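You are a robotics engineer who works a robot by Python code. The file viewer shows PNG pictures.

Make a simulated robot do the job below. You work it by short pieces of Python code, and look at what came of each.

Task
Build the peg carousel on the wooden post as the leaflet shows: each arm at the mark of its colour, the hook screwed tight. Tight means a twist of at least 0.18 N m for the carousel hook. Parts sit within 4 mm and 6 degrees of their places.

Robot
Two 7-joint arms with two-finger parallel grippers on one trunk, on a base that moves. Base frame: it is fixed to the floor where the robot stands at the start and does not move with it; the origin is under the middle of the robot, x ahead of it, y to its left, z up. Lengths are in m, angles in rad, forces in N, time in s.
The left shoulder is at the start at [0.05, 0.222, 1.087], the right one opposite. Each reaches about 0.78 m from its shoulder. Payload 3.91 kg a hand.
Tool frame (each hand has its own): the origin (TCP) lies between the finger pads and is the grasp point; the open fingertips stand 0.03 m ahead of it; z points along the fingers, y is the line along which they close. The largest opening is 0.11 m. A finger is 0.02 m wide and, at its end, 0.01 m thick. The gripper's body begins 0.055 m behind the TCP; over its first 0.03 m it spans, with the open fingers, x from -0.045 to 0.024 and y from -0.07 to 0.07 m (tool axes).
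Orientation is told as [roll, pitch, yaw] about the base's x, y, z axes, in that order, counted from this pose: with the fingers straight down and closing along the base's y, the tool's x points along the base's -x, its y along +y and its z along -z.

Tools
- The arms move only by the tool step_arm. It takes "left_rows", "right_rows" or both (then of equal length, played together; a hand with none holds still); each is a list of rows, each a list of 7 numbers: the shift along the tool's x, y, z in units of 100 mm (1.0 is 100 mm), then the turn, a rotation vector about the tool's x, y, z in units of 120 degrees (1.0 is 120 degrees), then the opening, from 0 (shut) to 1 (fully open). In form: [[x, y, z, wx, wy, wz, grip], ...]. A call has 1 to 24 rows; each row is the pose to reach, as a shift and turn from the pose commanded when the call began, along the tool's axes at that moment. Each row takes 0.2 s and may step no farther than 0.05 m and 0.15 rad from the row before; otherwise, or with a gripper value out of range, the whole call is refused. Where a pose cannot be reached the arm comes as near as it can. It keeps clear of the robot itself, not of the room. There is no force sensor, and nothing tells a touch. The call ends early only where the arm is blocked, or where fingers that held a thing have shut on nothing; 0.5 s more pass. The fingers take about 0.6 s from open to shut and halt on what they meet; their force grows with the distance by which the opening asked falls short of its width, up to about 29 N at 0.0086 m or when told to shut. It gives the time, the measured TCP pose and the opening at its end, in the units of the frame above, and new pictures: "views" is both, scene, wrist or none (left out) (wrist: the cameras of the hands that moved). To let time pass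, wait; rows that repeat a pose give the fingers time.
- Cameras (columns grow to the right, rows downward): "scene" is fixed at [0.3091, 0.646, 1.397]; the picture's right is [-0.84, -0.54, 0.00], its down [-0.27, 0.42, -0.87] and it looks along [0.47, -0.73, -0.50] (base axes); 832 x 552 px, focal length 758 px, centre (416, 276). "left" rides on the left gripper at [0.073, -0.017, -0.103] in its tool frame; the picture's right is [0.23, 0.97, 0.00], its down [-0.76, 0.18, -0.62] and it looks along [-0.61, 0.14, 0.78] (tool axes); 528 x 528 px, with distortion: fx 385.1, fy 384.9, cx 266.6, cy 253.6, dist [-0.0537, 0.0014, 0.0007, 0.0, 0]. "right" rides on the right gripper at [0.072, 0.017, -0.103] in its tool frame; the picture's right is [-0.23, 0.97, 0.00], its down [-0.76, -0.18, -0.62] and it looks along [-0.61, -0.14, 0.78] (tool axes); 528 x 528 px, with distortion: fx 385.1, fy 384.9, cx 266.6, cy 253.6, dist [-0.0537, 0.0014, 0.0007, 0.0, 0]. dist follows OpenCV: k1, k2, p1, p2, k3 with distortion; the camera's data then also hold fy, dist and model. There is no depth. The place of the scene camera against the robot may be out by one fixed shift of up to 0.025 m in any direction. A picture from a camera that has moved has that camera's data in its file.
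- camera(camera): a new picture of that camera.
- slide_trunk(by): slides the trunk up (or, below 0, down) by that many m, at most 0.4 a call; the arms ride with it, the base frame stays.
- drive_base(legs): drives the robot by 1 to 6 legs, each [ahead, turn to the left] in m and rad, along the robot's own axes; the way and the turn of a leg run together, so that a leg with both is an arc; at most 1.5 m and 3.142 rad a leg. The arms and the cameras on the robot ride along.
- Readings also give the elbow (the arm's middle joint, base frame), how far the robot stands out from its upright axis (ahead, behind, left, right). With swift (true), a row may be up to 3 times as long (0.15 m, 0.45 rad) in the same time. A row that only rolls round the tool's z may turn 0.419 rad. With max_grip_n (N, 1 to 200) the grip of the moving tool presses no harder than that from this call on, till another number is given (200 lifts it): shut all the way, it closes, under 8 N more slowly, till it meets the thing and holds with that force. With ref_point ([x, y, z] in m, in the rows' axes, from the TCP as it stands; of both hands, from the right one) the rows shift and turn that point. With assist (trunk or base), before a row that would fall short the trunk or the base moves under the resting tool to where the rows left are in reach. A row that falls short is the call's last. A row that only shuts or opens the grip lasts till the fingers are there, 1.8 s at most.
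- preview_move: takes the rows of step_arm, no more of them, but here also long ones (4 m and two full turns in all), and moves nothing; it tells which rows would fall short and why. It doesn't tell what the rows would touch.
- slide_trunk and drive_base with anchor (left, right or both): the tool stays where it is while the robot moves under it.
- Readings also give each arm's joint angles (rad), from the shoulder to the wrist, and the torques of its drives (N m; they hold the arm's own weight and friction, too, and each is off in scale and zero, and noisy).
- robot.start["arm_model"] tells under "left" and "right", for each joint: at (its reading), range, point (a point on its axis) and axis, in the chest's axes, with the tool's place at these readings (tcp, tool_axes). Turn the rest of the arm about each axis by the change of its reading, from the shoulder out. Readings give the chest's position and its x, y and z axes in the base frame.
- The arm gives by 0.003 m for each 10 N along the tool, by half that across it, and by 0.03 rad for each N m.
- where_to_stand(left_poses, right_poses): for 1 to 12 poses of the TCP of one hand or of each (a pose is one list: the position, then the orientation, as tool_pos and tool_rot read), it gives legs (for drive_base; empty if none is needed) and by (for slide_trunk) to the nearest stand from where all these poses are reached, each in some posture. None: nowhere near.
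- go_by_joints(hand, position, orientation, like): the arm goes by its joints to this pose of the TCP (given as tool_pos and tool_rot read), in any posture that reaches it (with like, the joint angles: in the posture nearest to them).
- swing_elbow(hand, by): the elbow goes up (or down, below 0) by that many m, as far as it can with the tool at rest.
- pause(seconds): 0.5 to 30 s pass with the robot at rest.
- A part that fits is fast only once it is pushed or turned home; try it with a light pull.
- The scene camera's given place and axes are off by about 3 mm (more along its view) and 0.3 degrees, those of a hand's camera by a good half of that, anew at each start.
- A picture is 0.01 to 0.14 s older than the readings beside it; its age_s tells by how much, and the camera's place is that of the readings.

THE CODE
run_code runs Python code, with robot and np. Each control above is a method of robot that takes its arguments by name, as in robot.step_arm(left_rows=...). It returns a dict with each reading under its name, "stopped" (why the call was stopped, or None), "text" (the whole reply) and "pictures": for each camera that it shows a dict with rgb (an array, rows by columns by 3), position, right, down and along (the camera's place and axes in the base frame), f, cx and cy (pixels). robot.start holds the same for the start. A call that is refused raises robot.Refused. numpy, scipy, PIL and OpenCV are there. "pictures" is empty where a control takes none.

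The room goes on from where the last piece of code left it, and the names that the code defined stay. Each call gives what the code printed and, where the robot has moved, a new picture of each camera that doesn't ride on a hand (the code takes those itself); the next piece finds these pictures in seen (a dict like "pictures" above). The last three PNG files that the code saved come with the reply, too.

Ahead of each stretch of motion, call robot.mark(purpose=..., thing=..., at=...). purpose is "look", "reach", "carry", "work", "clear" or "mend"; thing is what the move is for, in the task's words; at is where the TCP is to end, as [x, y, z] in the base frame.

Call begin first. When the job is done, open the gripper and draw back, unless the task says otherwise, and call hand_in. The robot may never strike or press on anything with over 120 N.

Request:
begin()

```text
The code runs in /workdir/runs/start0.
time_s: 0.0
left_tool_pos: [0.3895, 0.1062, 1.1273]
left_tool_rot: [0.002, 0.0, 0.002]
left_opening: 0.1099
left_joint angles: [1.988, 0.513, -1.333, 1.651, -1.141, 1.96, -1.873]
left_joint torques: [11.05, 0.3, 4.13, -2.03, 0.07, 0.12, 0.05]
left_elbow: [0.2943, 0.351, 1.1988]
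right_tool_pos: [0.4916, -0.1904, 1.0806]
right_tool_rot: [-0.001, 0.0, 0.001]
right_opening: 0.11
right_joint angles: [1.777, 0.581, -1.269, 1.367, -1.475, 2.011, -2.309]
right_joint torques: [14.45, -2.3, 4.71, -0.12, 0.01, 0.17, -0.04]
right_elbow: [0.3038, -0.3702, 1.1461]
trunk travel left (down, up): [-0.329, 0.153]
robot x, y, heading: [-0.0006, -0.0004, 0.001]
stands out: [0.54, 0.293, 0.418, 0.44]
chest position: [0.0003, -0.0001, 1.0878]
chest axes: [[1.0, 0.0, 0.0], [0.0, 1.0, 0.0], [0.0, 0.0, 1.0]]
at 0 s; pictures: scene
```

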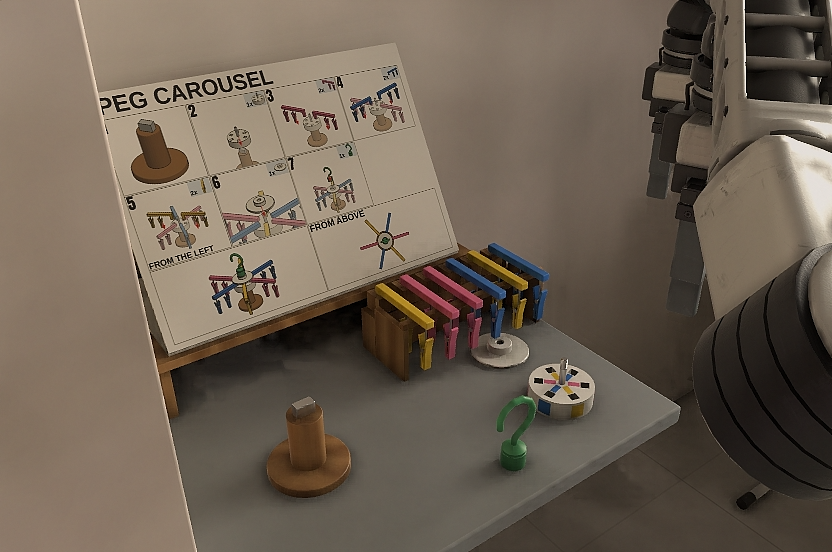

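```python
from PIL import Image
import cv2, json
st=robot.start
print(st.keys())
print(st['arm_model'])
P=st['pictures']
print({k:{a:b for a,b in v.items() if a!='rgb'} for k,v in P.items()})
s=robot.camera(camera='scene')['pictures']['scene']
l=robot.camera(camera='left')['pictures']['left']
r=robot.camera(camera='right')['pictures']['right']
print({a:b for a,b in l.items() if a!='rgb'})
print({a:b for a,b in r.items() if a!='rgb'})
S0,L0,R0=s,l,r
def crop(p,x0,y0,x1,y1,k,name):
    im=Image.fromarray(p['rgb'] if isinstance(p,dict) else p).crop((x0,y0,x1,y1))
    im=im.resize((int(im.width*k),int(im.height*k)),Image.BICUBIC)
    im.save(name)
crop(s,90,30,470,370,4,'a.png')
crop(l,0,0,528,528,2,'b.png')
crop(r,0,0,528,528,2,'c.png')
```

```text
dict_keys(['stopped', 'text', 'time_s', 'left_tool_pos', 'left_tool_rot', 'left_opening', 'left_joint angles', 'left_joint torques', 'left_elbow', 'right_tool_pos', 'right_tool_rot', 'right_opening', 'right_joint angles', 'right_joint torques', 'right_elbow', 'trunk travel left (down, up)', 'robot x, y, heading', 'stands out', 'chest position', 'chest axes', 'pictures', 'arm_model'])
{'left': {'at': [1.98828, 0.514, -1.33308, 1.65161, -1.14197, 1.95931, -1.87221], 'range': [[-1.15192, 2.96706], [-0.40143, 2.56563], [-2.56563, 2.56563], [0.03491, 2.51327], [-2.86234, 2.86234], [-2.00713, 2.00713], [-3.00197, 3.00197]], 'point': [[0.05, 0.1578, 0.0], [0.05, 0.2222, 0.0], [0.1211, 0.2661, 0.0315], [0.2937, 0.3516, 0.1133], [0.3356, 0.2787, 0.1559], [0.3896, 0.1057, 0.2302], [0.3896, 0.1057, 0.1752]], 'axis': [[0.0, -1.0, 0.0], [-0.4055, 0.0, 0.9141], [-0.796, -0.4917, -0.3531], [0.5, -0.2051, -0.8414], [-0.2759, 0.8832, -0.3792], [0.9545, 0.2983, 0.0002], [-0.0004, 0.0004, 1.0]], 'slides': [False, False, False, False, False, False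, False], 'tcp': [0.3897, 0.1056, 0.0402], 'tool_axes': [[-1.0, -0.0015, -0.0004], [-0.0015, 1.0, -0.0004], [0.0004, -0.0004, -1.0]]}, 'right': {'at': [1.77657, 0.58085, -1.26816, 1.36589, -1.4755, 2.00992, -2.30872], 'range': [[-1.15192, 2.96706], [-0.40143, 2.56563], [-2.56563, 2.56563], [0.03491, 2.51327], [-2.86234, 2.86234], [-2.00713, 2.00713], [-3.00197, 3.00197]], 'point': [[0.05, -0.1578, 0.0], [0.05, -0.2222, 0.0], [0.1231, -0.2712, 0.0153], [0.3026, -0.3696, 0.0588], [0.3729, -0.3218, 0.0997], [0.4921, -0.1907, 0.183], [0.4921, -0.1907, 0.128]], 'axis': [[0.0, -1.0, 0.0], [0.2043, 0.0, -0.9789], [0.8184, -0.5487, 0.1708], [-0.3551, -0.2492, 0.901], [0.6088, 0.6698, 0.4252], [-0.74, 0.6726, 0.0], [0.0, 0.0, -1.0]], 'slides': [False, False, False, False, False, False, False], 'tcp': [0.4921, -0.1907, -0.007], 'tool_axes': [[-1.0, -0.0002, 0.0], [-0.0002, 1.0, 0.0], [0.0, 0.0, -1.0]]}}
{'scene': {'position': array([0.3091, 0.646 , 1.397 ]), 'right': array([-0.842 , -0.5394,  0.    ]), 'down': array([-0.2691,  0.42  , -0.8667]), 'along': array([ 0.4675, -0.7298, -0.4988]), 'f': 758.3, 'cx': 416.0, 'cy': 276.0, 'age_s': 0.12}, 'right': {'position': array([ 0.4203, -0.174 ,  1.1834]), 'right': array([0.2284, 0.9736, 0.0013]), 'down': array([ 0.7608, -0.1793,  0.6236]), 'along': array([ 0.6075, -0.1415, -0.7816]), 'f': 385.1, 'cx': 266.6, 'cy': 253.6, 'fy': 384.9, 'dist': array([-0.0537,  0.0014,  0.0007,  0.    ,  0.    ]), 'model': 'radial', 'age_s': 0.119}, 'left': {'position': array([0.3158, 0.0893, 1.2299]), 'right': array([-2.283e-01,  9.736e-01, -4.000e-04]), 'down': array([0.7618, 0.1788, 0.6226]), 'along': array([ 0.6063,  0.1418, -0.7825]), 'f': 385.1, 'cx': 266.6, 'cy': 253.6, 'fy': 384.9, 'dist': array([-0.0537,  0.0014,  0.0007,  0.    ,  0.    ]), 'model':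 'radial', 'age_s': 0.128}}
{'position': array([0.3158, 0.0893, 1.2299]), 'right': array([-2.283e-01,  9.736e-01, -4.000e-04]), 'down': array([0.7618, 0.1788, 0.6226]), 'along': array([ 0.6063,  0.1418, -0.7825]), 'f': 385.1, 'cx': 266.6, 'cy': 253.6, 'fy': 384.9, 'dist': array([-0.0537,  0.0014,  0.0007,  0.    ,  0.    ]), 'model': 'radial', 'age_s': 0.128}
{'position': array([ 0.4203, -0.174 ,  1.1834]), 'right': array([0.2284, 0.9736, 0.0013]), 'down': array([ 0.7608, -0.1793,  0.6236]), 'along': array([ 0.6075, -0.1415, -0.7816]), 'f': 385.1, 'cx': 266.6, 'cy': 253.6, 'fy': 384.9, 'dist': array([-0.0537,  0.0014,  0.0007,  0.    ,  0.    ]), 'model': 'radial', 'age_s': 0.119}
at 0 s; pictures: a.png, b.png, c.png
```

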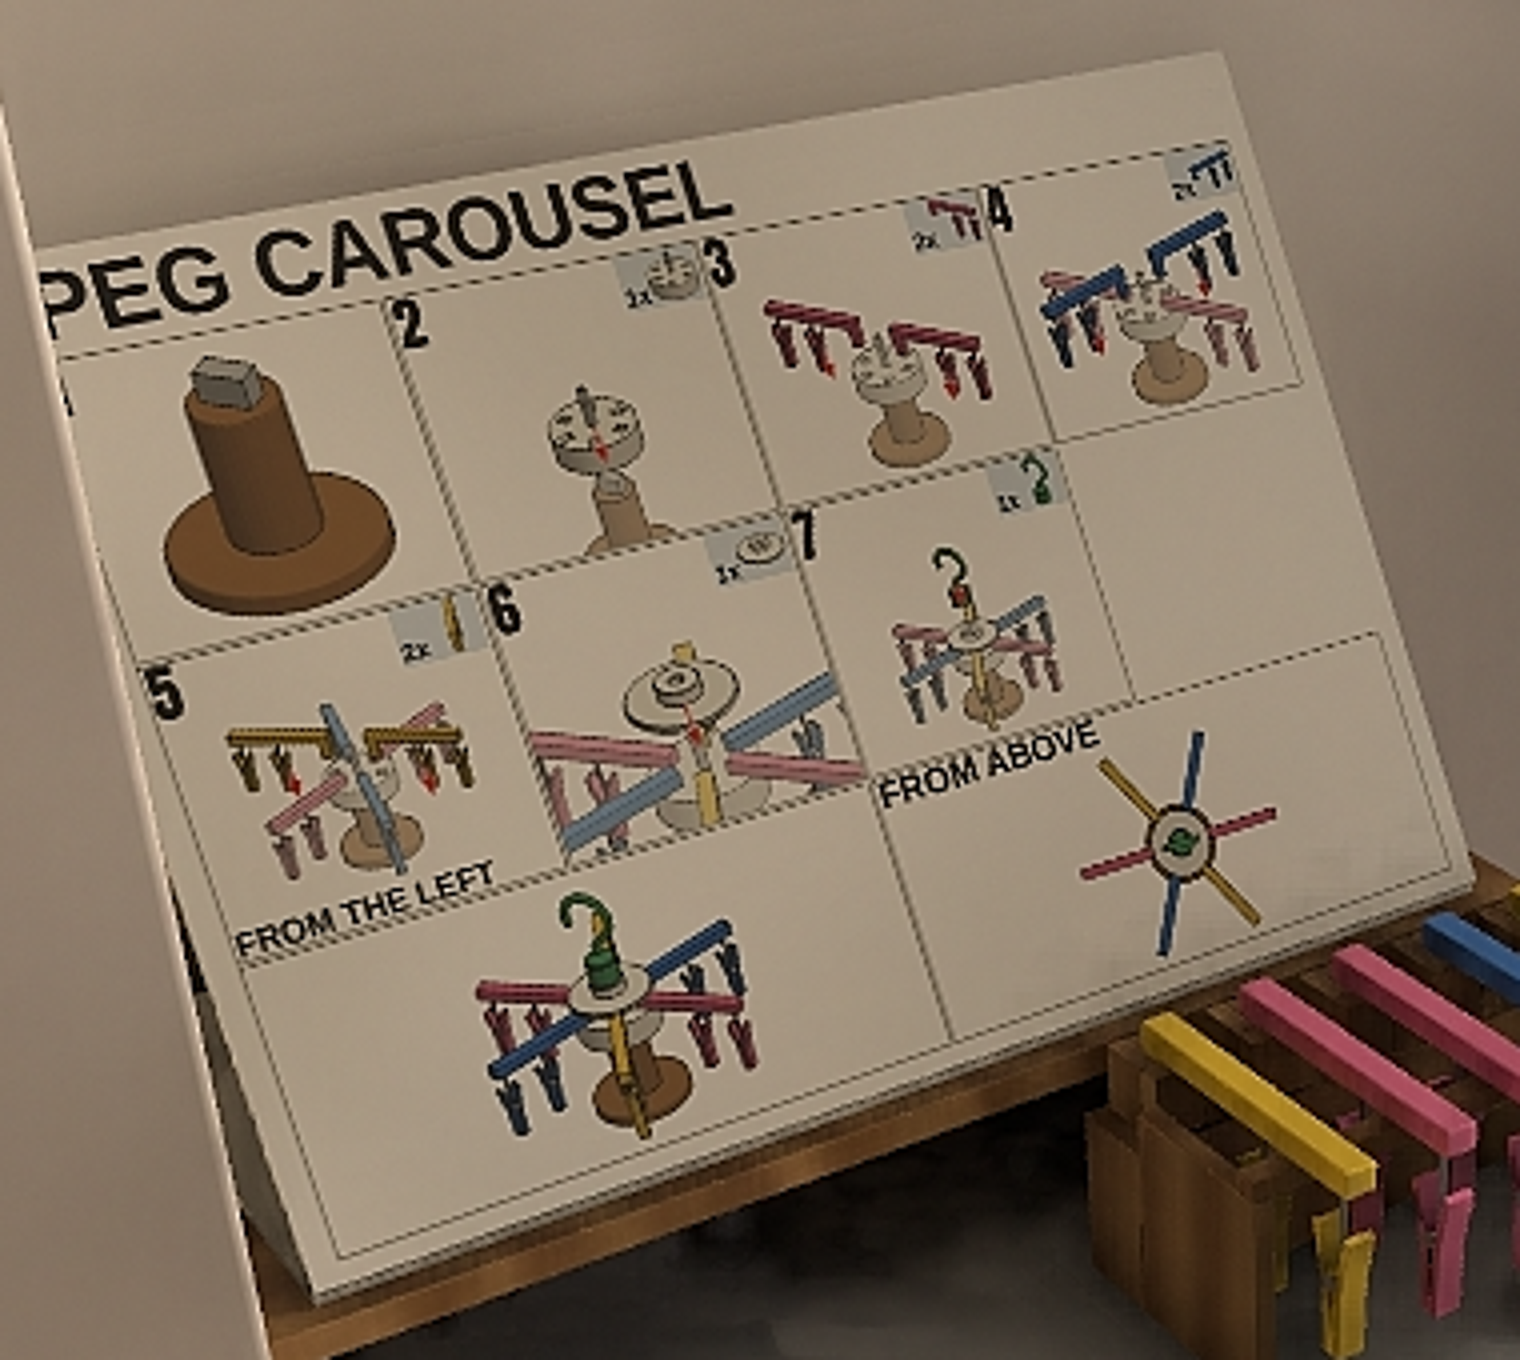

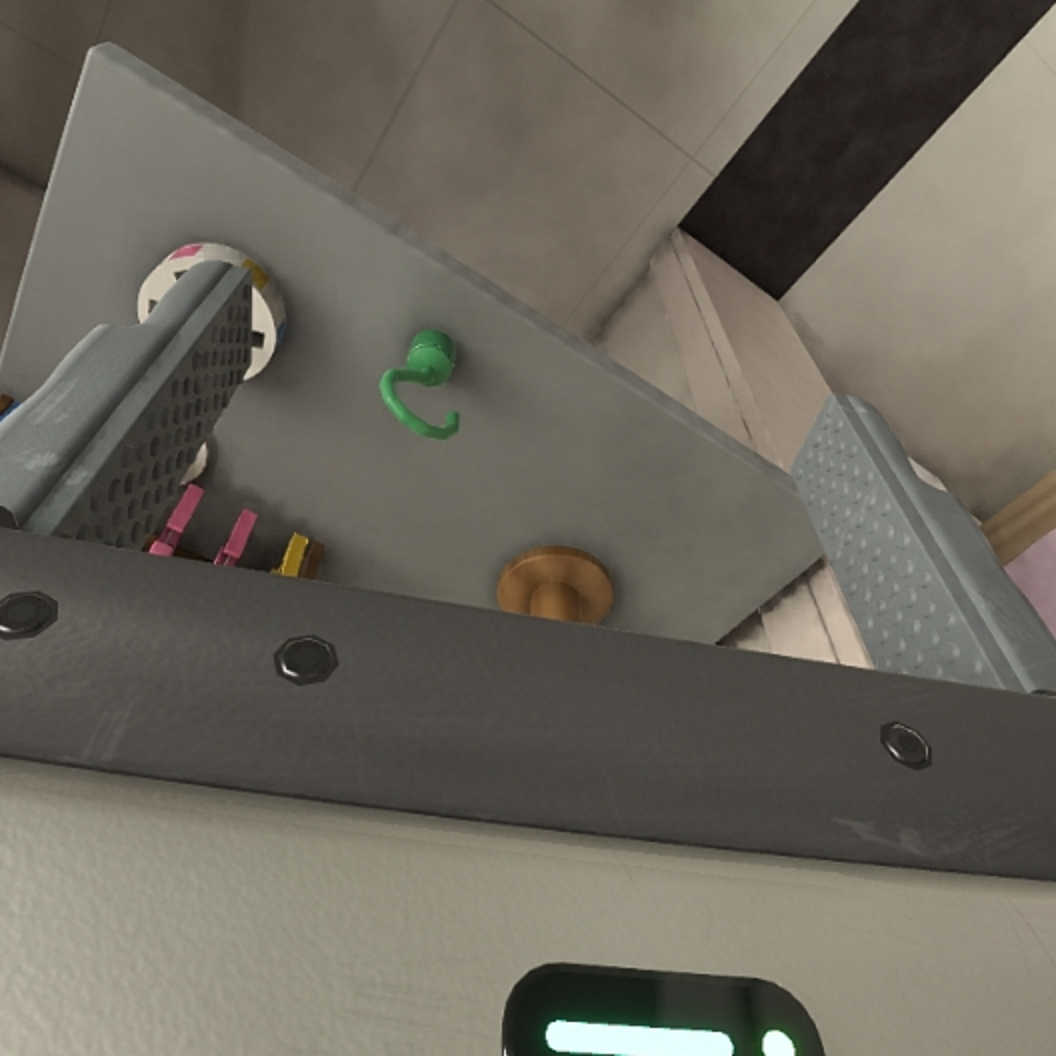

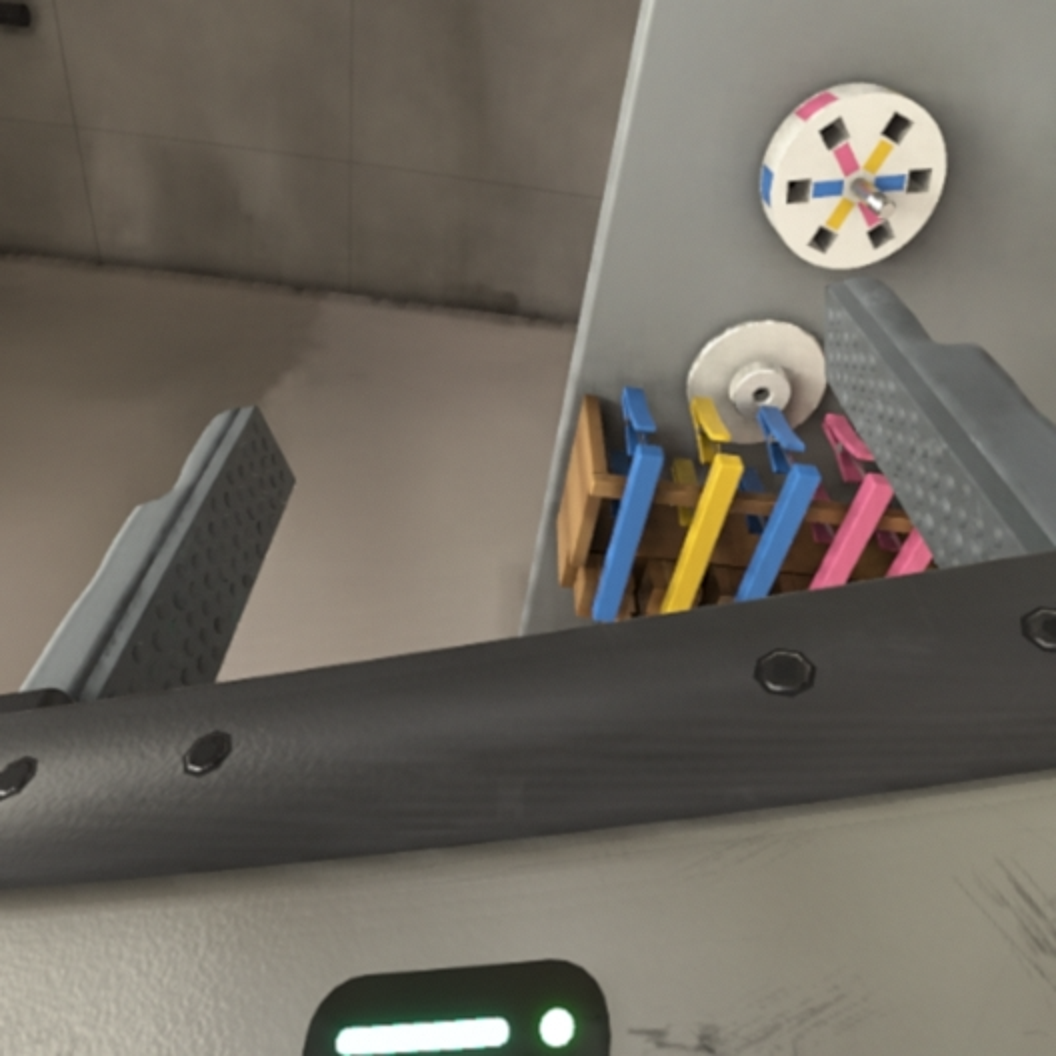

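```python
crop(s,350,225,610,435,6,'a.png')
crop(s,250,380,550,510,5,'b.png')
crop(r,260,20,500,330,5,'c.png')
```

```text
at 0 s; pictures: a.png, b.png, c.png
```

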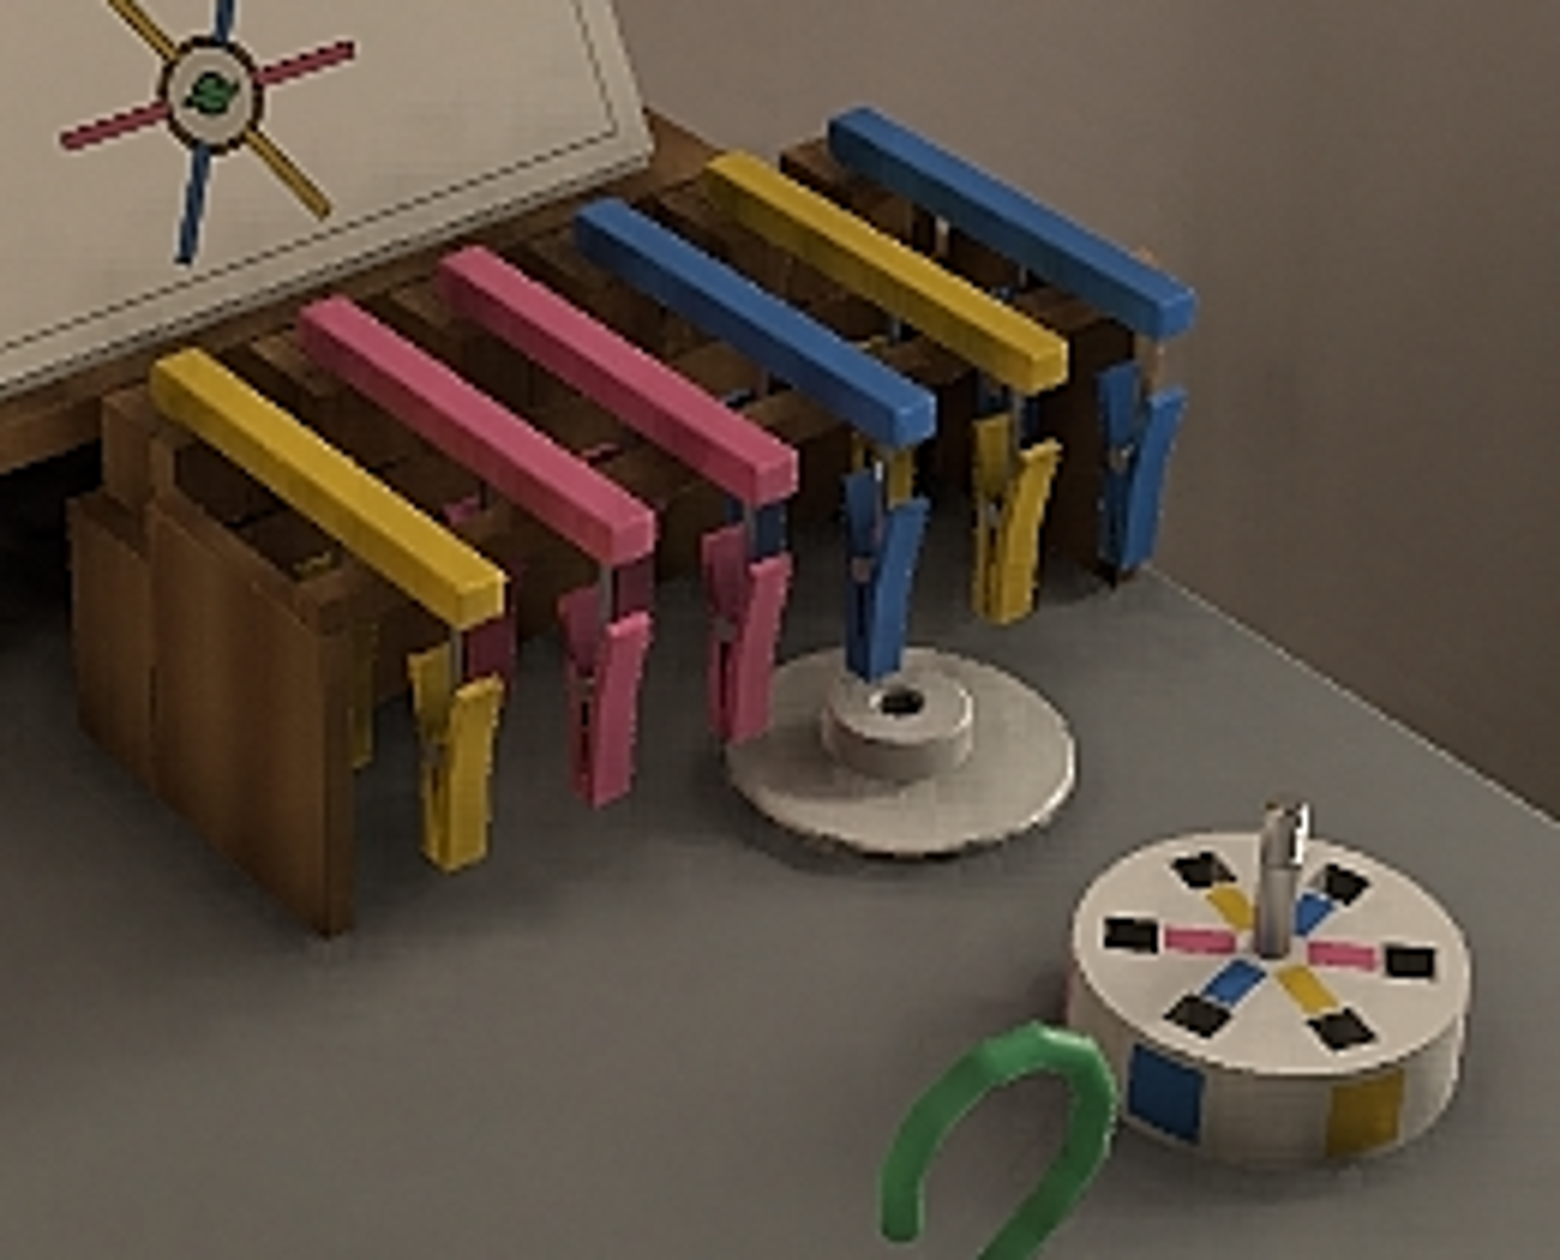

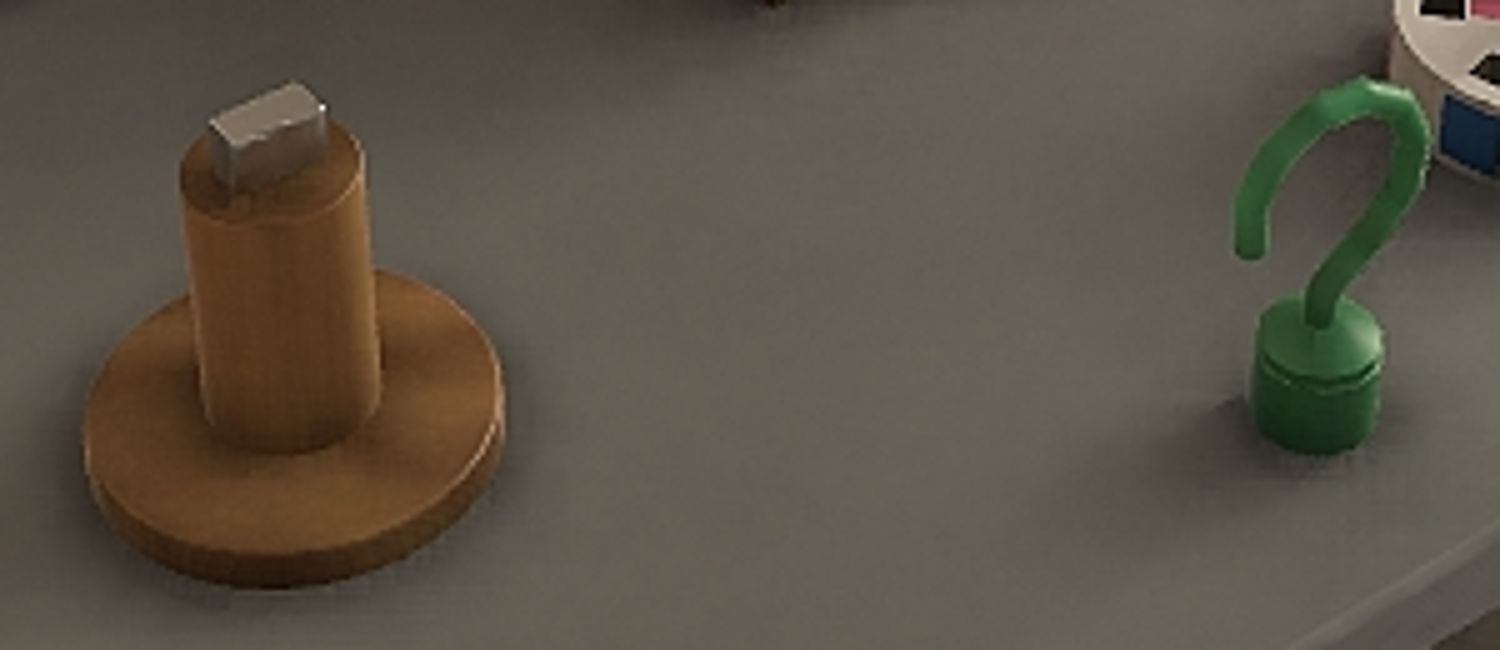

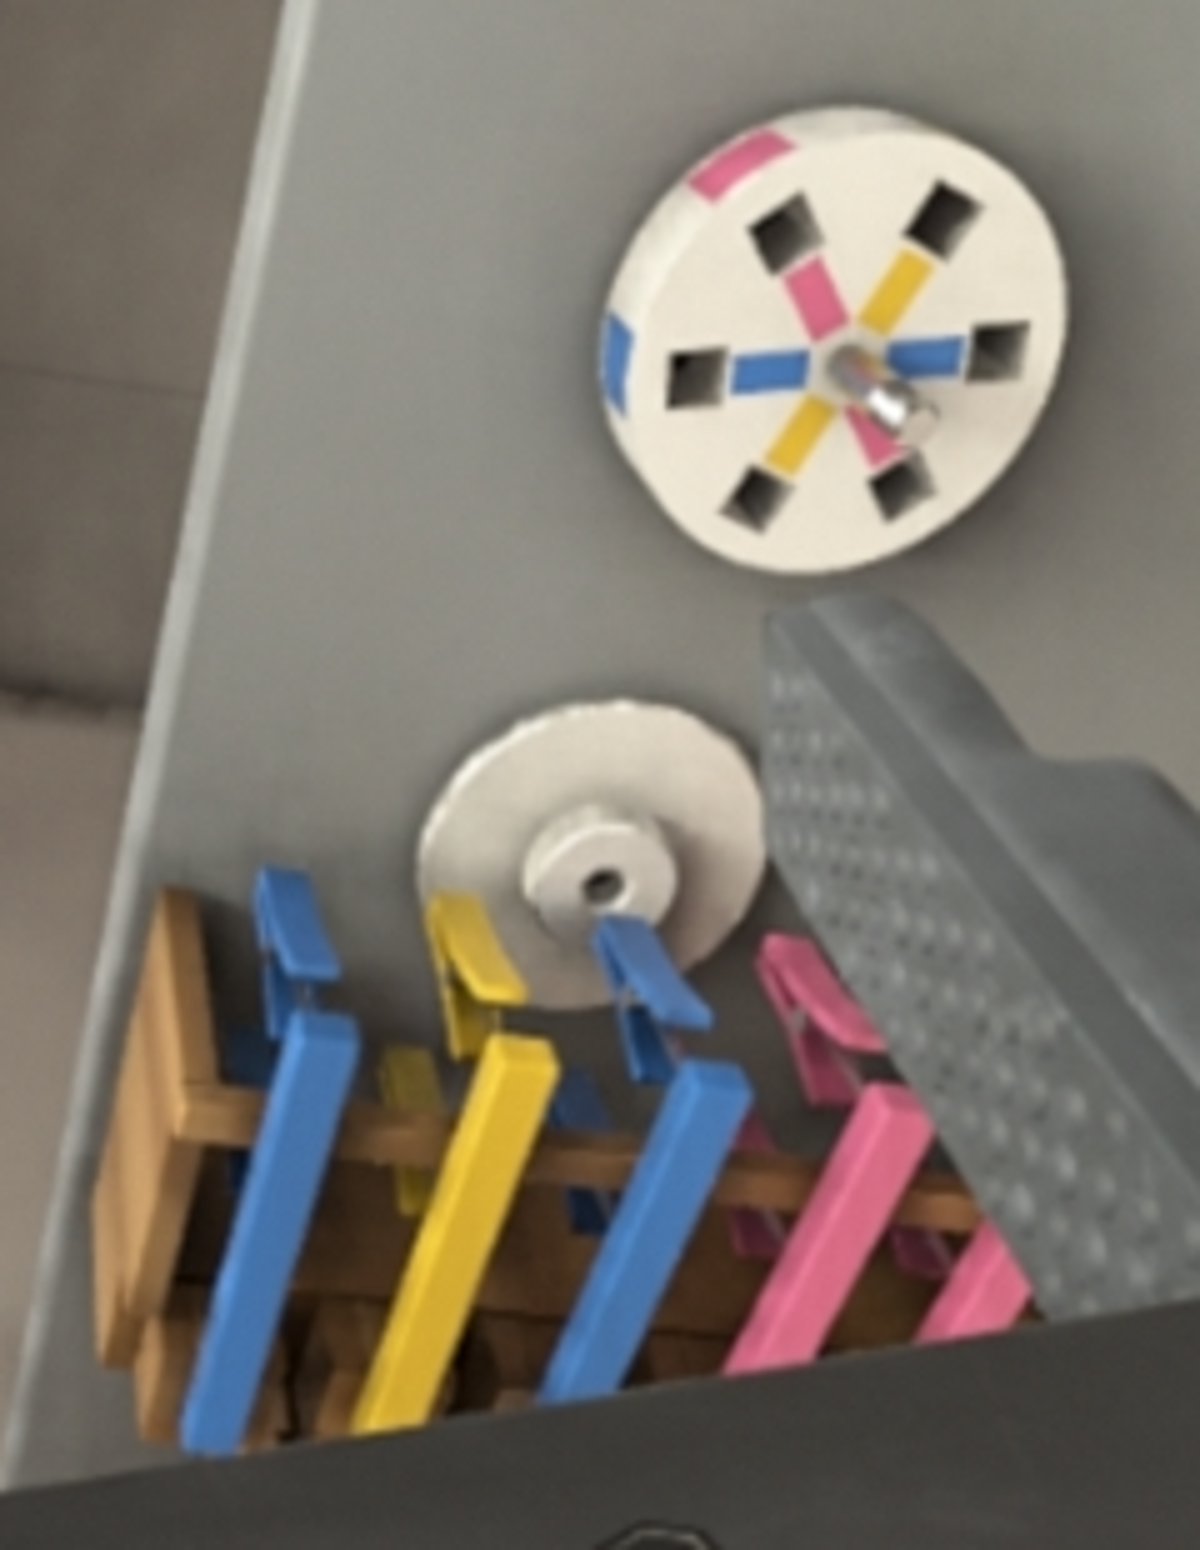

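```python
from scipy.spatial.transform import Rotation as Rot
from scipy.optimize import least_squares
np.set_printoptions(precision=4,suppress=True,linewidth=160)
def camR(p): return np.array([p['right'],p['down'],p['along']]).T
def ray(p,uv):
    u,v=uv
    fx=p['f']; fy=p.get('fy',fx)
    if 'dist' in p:
        K=np.array([[fx,0,p['cx']],[0,fy,p['cy']],[0,0,1.]])
        x,y=cv2.undistortPoints(np.array([[[u,v]]],float),K,np.array(p['dist'],float))[0,0]
    else:
        x,y=(u-p['cx'])/fx,(v-p['cy'])/fy
    d=camR(p)@np.array([x,y,1.]); return np.array(p['position'],float),d/np.linalg.norm(d)
def proj(p,X):
    X=np.atleast_2d(np.array(X,float)); c=(X-p['position'])@camR(p)
    x=c[:,0]/c[:,2]; y=c[:,1]/c[:,2]
    fx=p['f']; fy=p.get('fy',fx)
    if 'dist' in p:
        k1,k2,p1,p2,k3=p['dist']; r2=x*x+y*y; k=1+k1*r2+k2*r2**2+k3*r2**3
        x,y=x*k+2*p1*x*y+p2*(r2+2*x*x), y*k+p1*(r2+2*y*y)+2*p2*x*y
    return np.stack([fx*x+p['cx'],fy*y+p['cy']],1)
def onz(p,uv,z):
    o,d=ray(p,uv); return o+d*(z-o[2])/d[2]
def tri(*obs):
    A=np.zeros((3,3));b=np.zeros(3)
    rs=[ray(p,uv) for p,uv in obs]
    for o,d in rs:
        M=np.eye(3)-np.outer(d,d);A+=M;b+=M@o
    X=np.linalg.solve(A,b)
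    return X,[round(float(np.linalg.norm(np.cross(X-o,d)))*1000,1) for o,d in rs]
sc=lambda x,y:(350+x/6-.5,225+y/6-.5)
rc=lambda x,y:(260+x/5-.5,20+y/5-.5)
pairs={'pinkA':((1410,962),(786,234)),'yelA':((1342,1029),(943,219)),'bluA':((1198,1014),(998,352)),'pinkB':((1131,935),(902,487)),'yelB':((1205,869),(757,497)),'bluB':((1338,882),(697,378)),
'washhole':((900,703),(604,886)),'blue6end':((1178,297),(330,1046)),'yel5end':((1047,348),(528,1066)),'blue4end':((914,402),(721,1092)),'pintop':((1287,805),(918,423))}
for k,(a,b) in pairs.items(): print(k,*tri((s,sc(*a)),(r,rc(*b))))
# left cam
print('corner',tri((s,(680,407)),(l,(50,24))))
print('hooktip',tri((s,(250+1250/5,380+255/5)),(l,(226,208))))
crop(l,0,0,330,330,4,'a.png')
```

```text
pinkA [ 0.525  -0.0662  0.8342] [2.3, 2.3]
yelA [ 0.5282 -0.0395  0.8339] [2.4, 2.4]
bluA [ 0.5535 -0.0288  0.8336] [2.7, 2.7]
pinkB [ 0.5752 -0.0449  0.8332] [2.7, 2.7]
yelB [ 0.571  -0.0717  0.8342] [2.9, 2.9]
bluB [ 0.5465 -0.0821  0.8346] [2.7, 2.7]
washhole [ 0.6553 -0.1021  0.8247] [3.7, 3.7]
blue6end [ 0.6264 -0.1675  0.9041] [3.7, 3.7]
yel5end [ 0.6407 -0.1331  0.9031] [4.4, 4.4]
blue4end [ 0.6549 -0.0987  0.9025] [4.3, 4.3]
pintop [ 0.5497 -0.0556  0.8686] [3.0, 3.0]
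corner (array([ 0.4154, -0.0992,  0.8233]), [6.7, 6.7])
hooktip (array([0.5535, 0.0962, 0.8647]), [6.4, 6.4])
at 0 s; pictures: a.png
```

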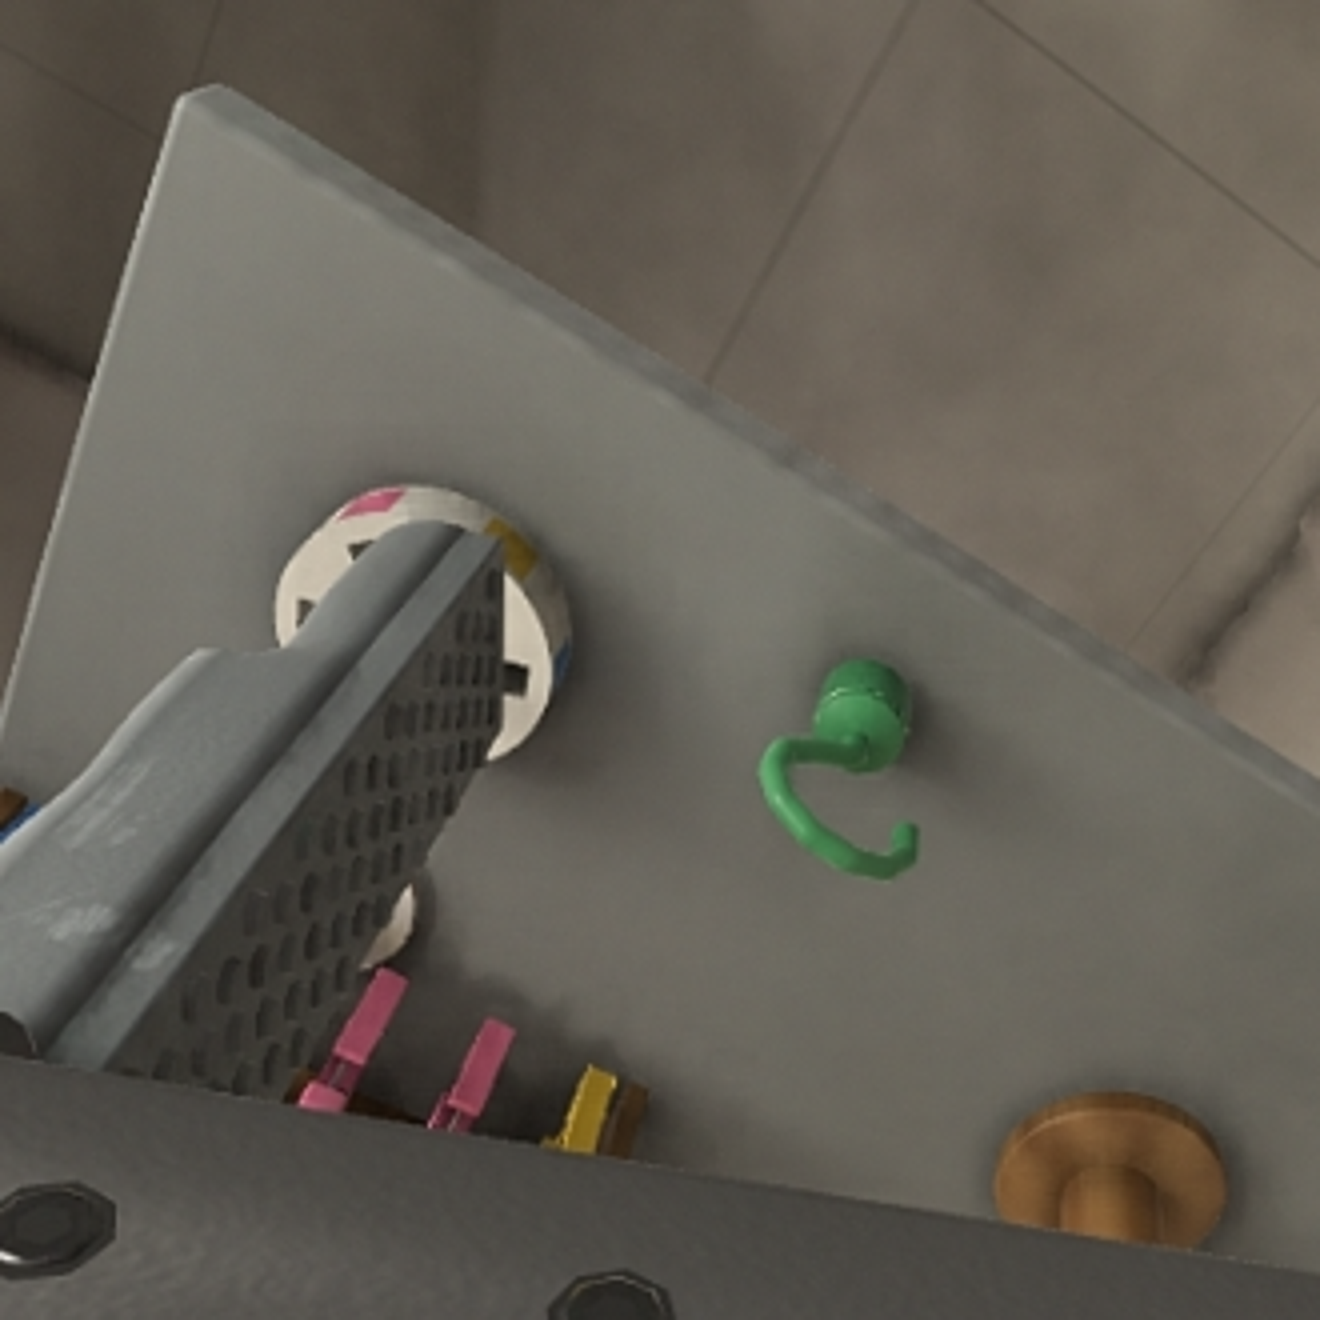

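```python
R0T=np.diag([-1.,1,-1])
def rpy2R(rpy): return Rot.from_euler('xyz',rpy).as_matrix()@R0T
def R2rpy(R): return Rot.from_matrix(R@R0T.T).as_euler('xyz')
from PIL import ImageDraw
def view(p,box,k,name,pts=None,lines=None,gain=1.0,grid=False):
    a=p['rgb'] if isinstance(p,dict) else p
    if gain!=1: a=(255*np.clip(a/255.,0,1)**(1/gain)).astype(np.uint8)
    im=Image.fromarray(a).crop(box); im=im.resize((int(im.width*k),int(im.height*k)),Image.BICUBIC)
    d=ImageDraw.Draw(im); f=lambda uv:((uv[0]+.5-box[0])*k,(uv[1]+.5-box[1])*k)
    if pts is not None:
        for uv in proj(p,pts):
            x,y=f(uv); d.line([x-5,y,x+5,y],fill=(255,0,0)); d.line([x,y-5,x,y+5],fill=(255,0,0))
    if lines is not None:
        for L in lines: d.line([f(uv) for uv in proj(p,L)],fill=(0,255,255))
    im.save(name); return im
def fingerlines(pos,R,op):
    Ls=[]
    for sg in(-1,1):
        q=np.array([[-.01,sg*op/2,.03],[.01,sg*op/2,.03],[.01,sg*(op/2+.01),.03],[-.01,sg*(op/2+.01),.03],[-.01,sg*op/2,.03]])
        Ls.append(q@R.T+pos)
    return Ls
FL=fingerlines(np.array(st['left_tool_pos']),rpy2R(st['left_tool_rot']),.11)
FR=fingerlines(np.array(st['right_tool_pos']),rpy2R(st['right_tool_rot']),.11)
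view(s,(620,100,780,340),6,'a.png',lines=FL+FR,gain=1.6)
view(l,(0,0,528,400),3,'b.png',lines=FL)
view(r,(0,0,528,400),3,'c.png',lines=FR)
```

```text
at 0 s; pictures: a.png, b.png, c.png
```

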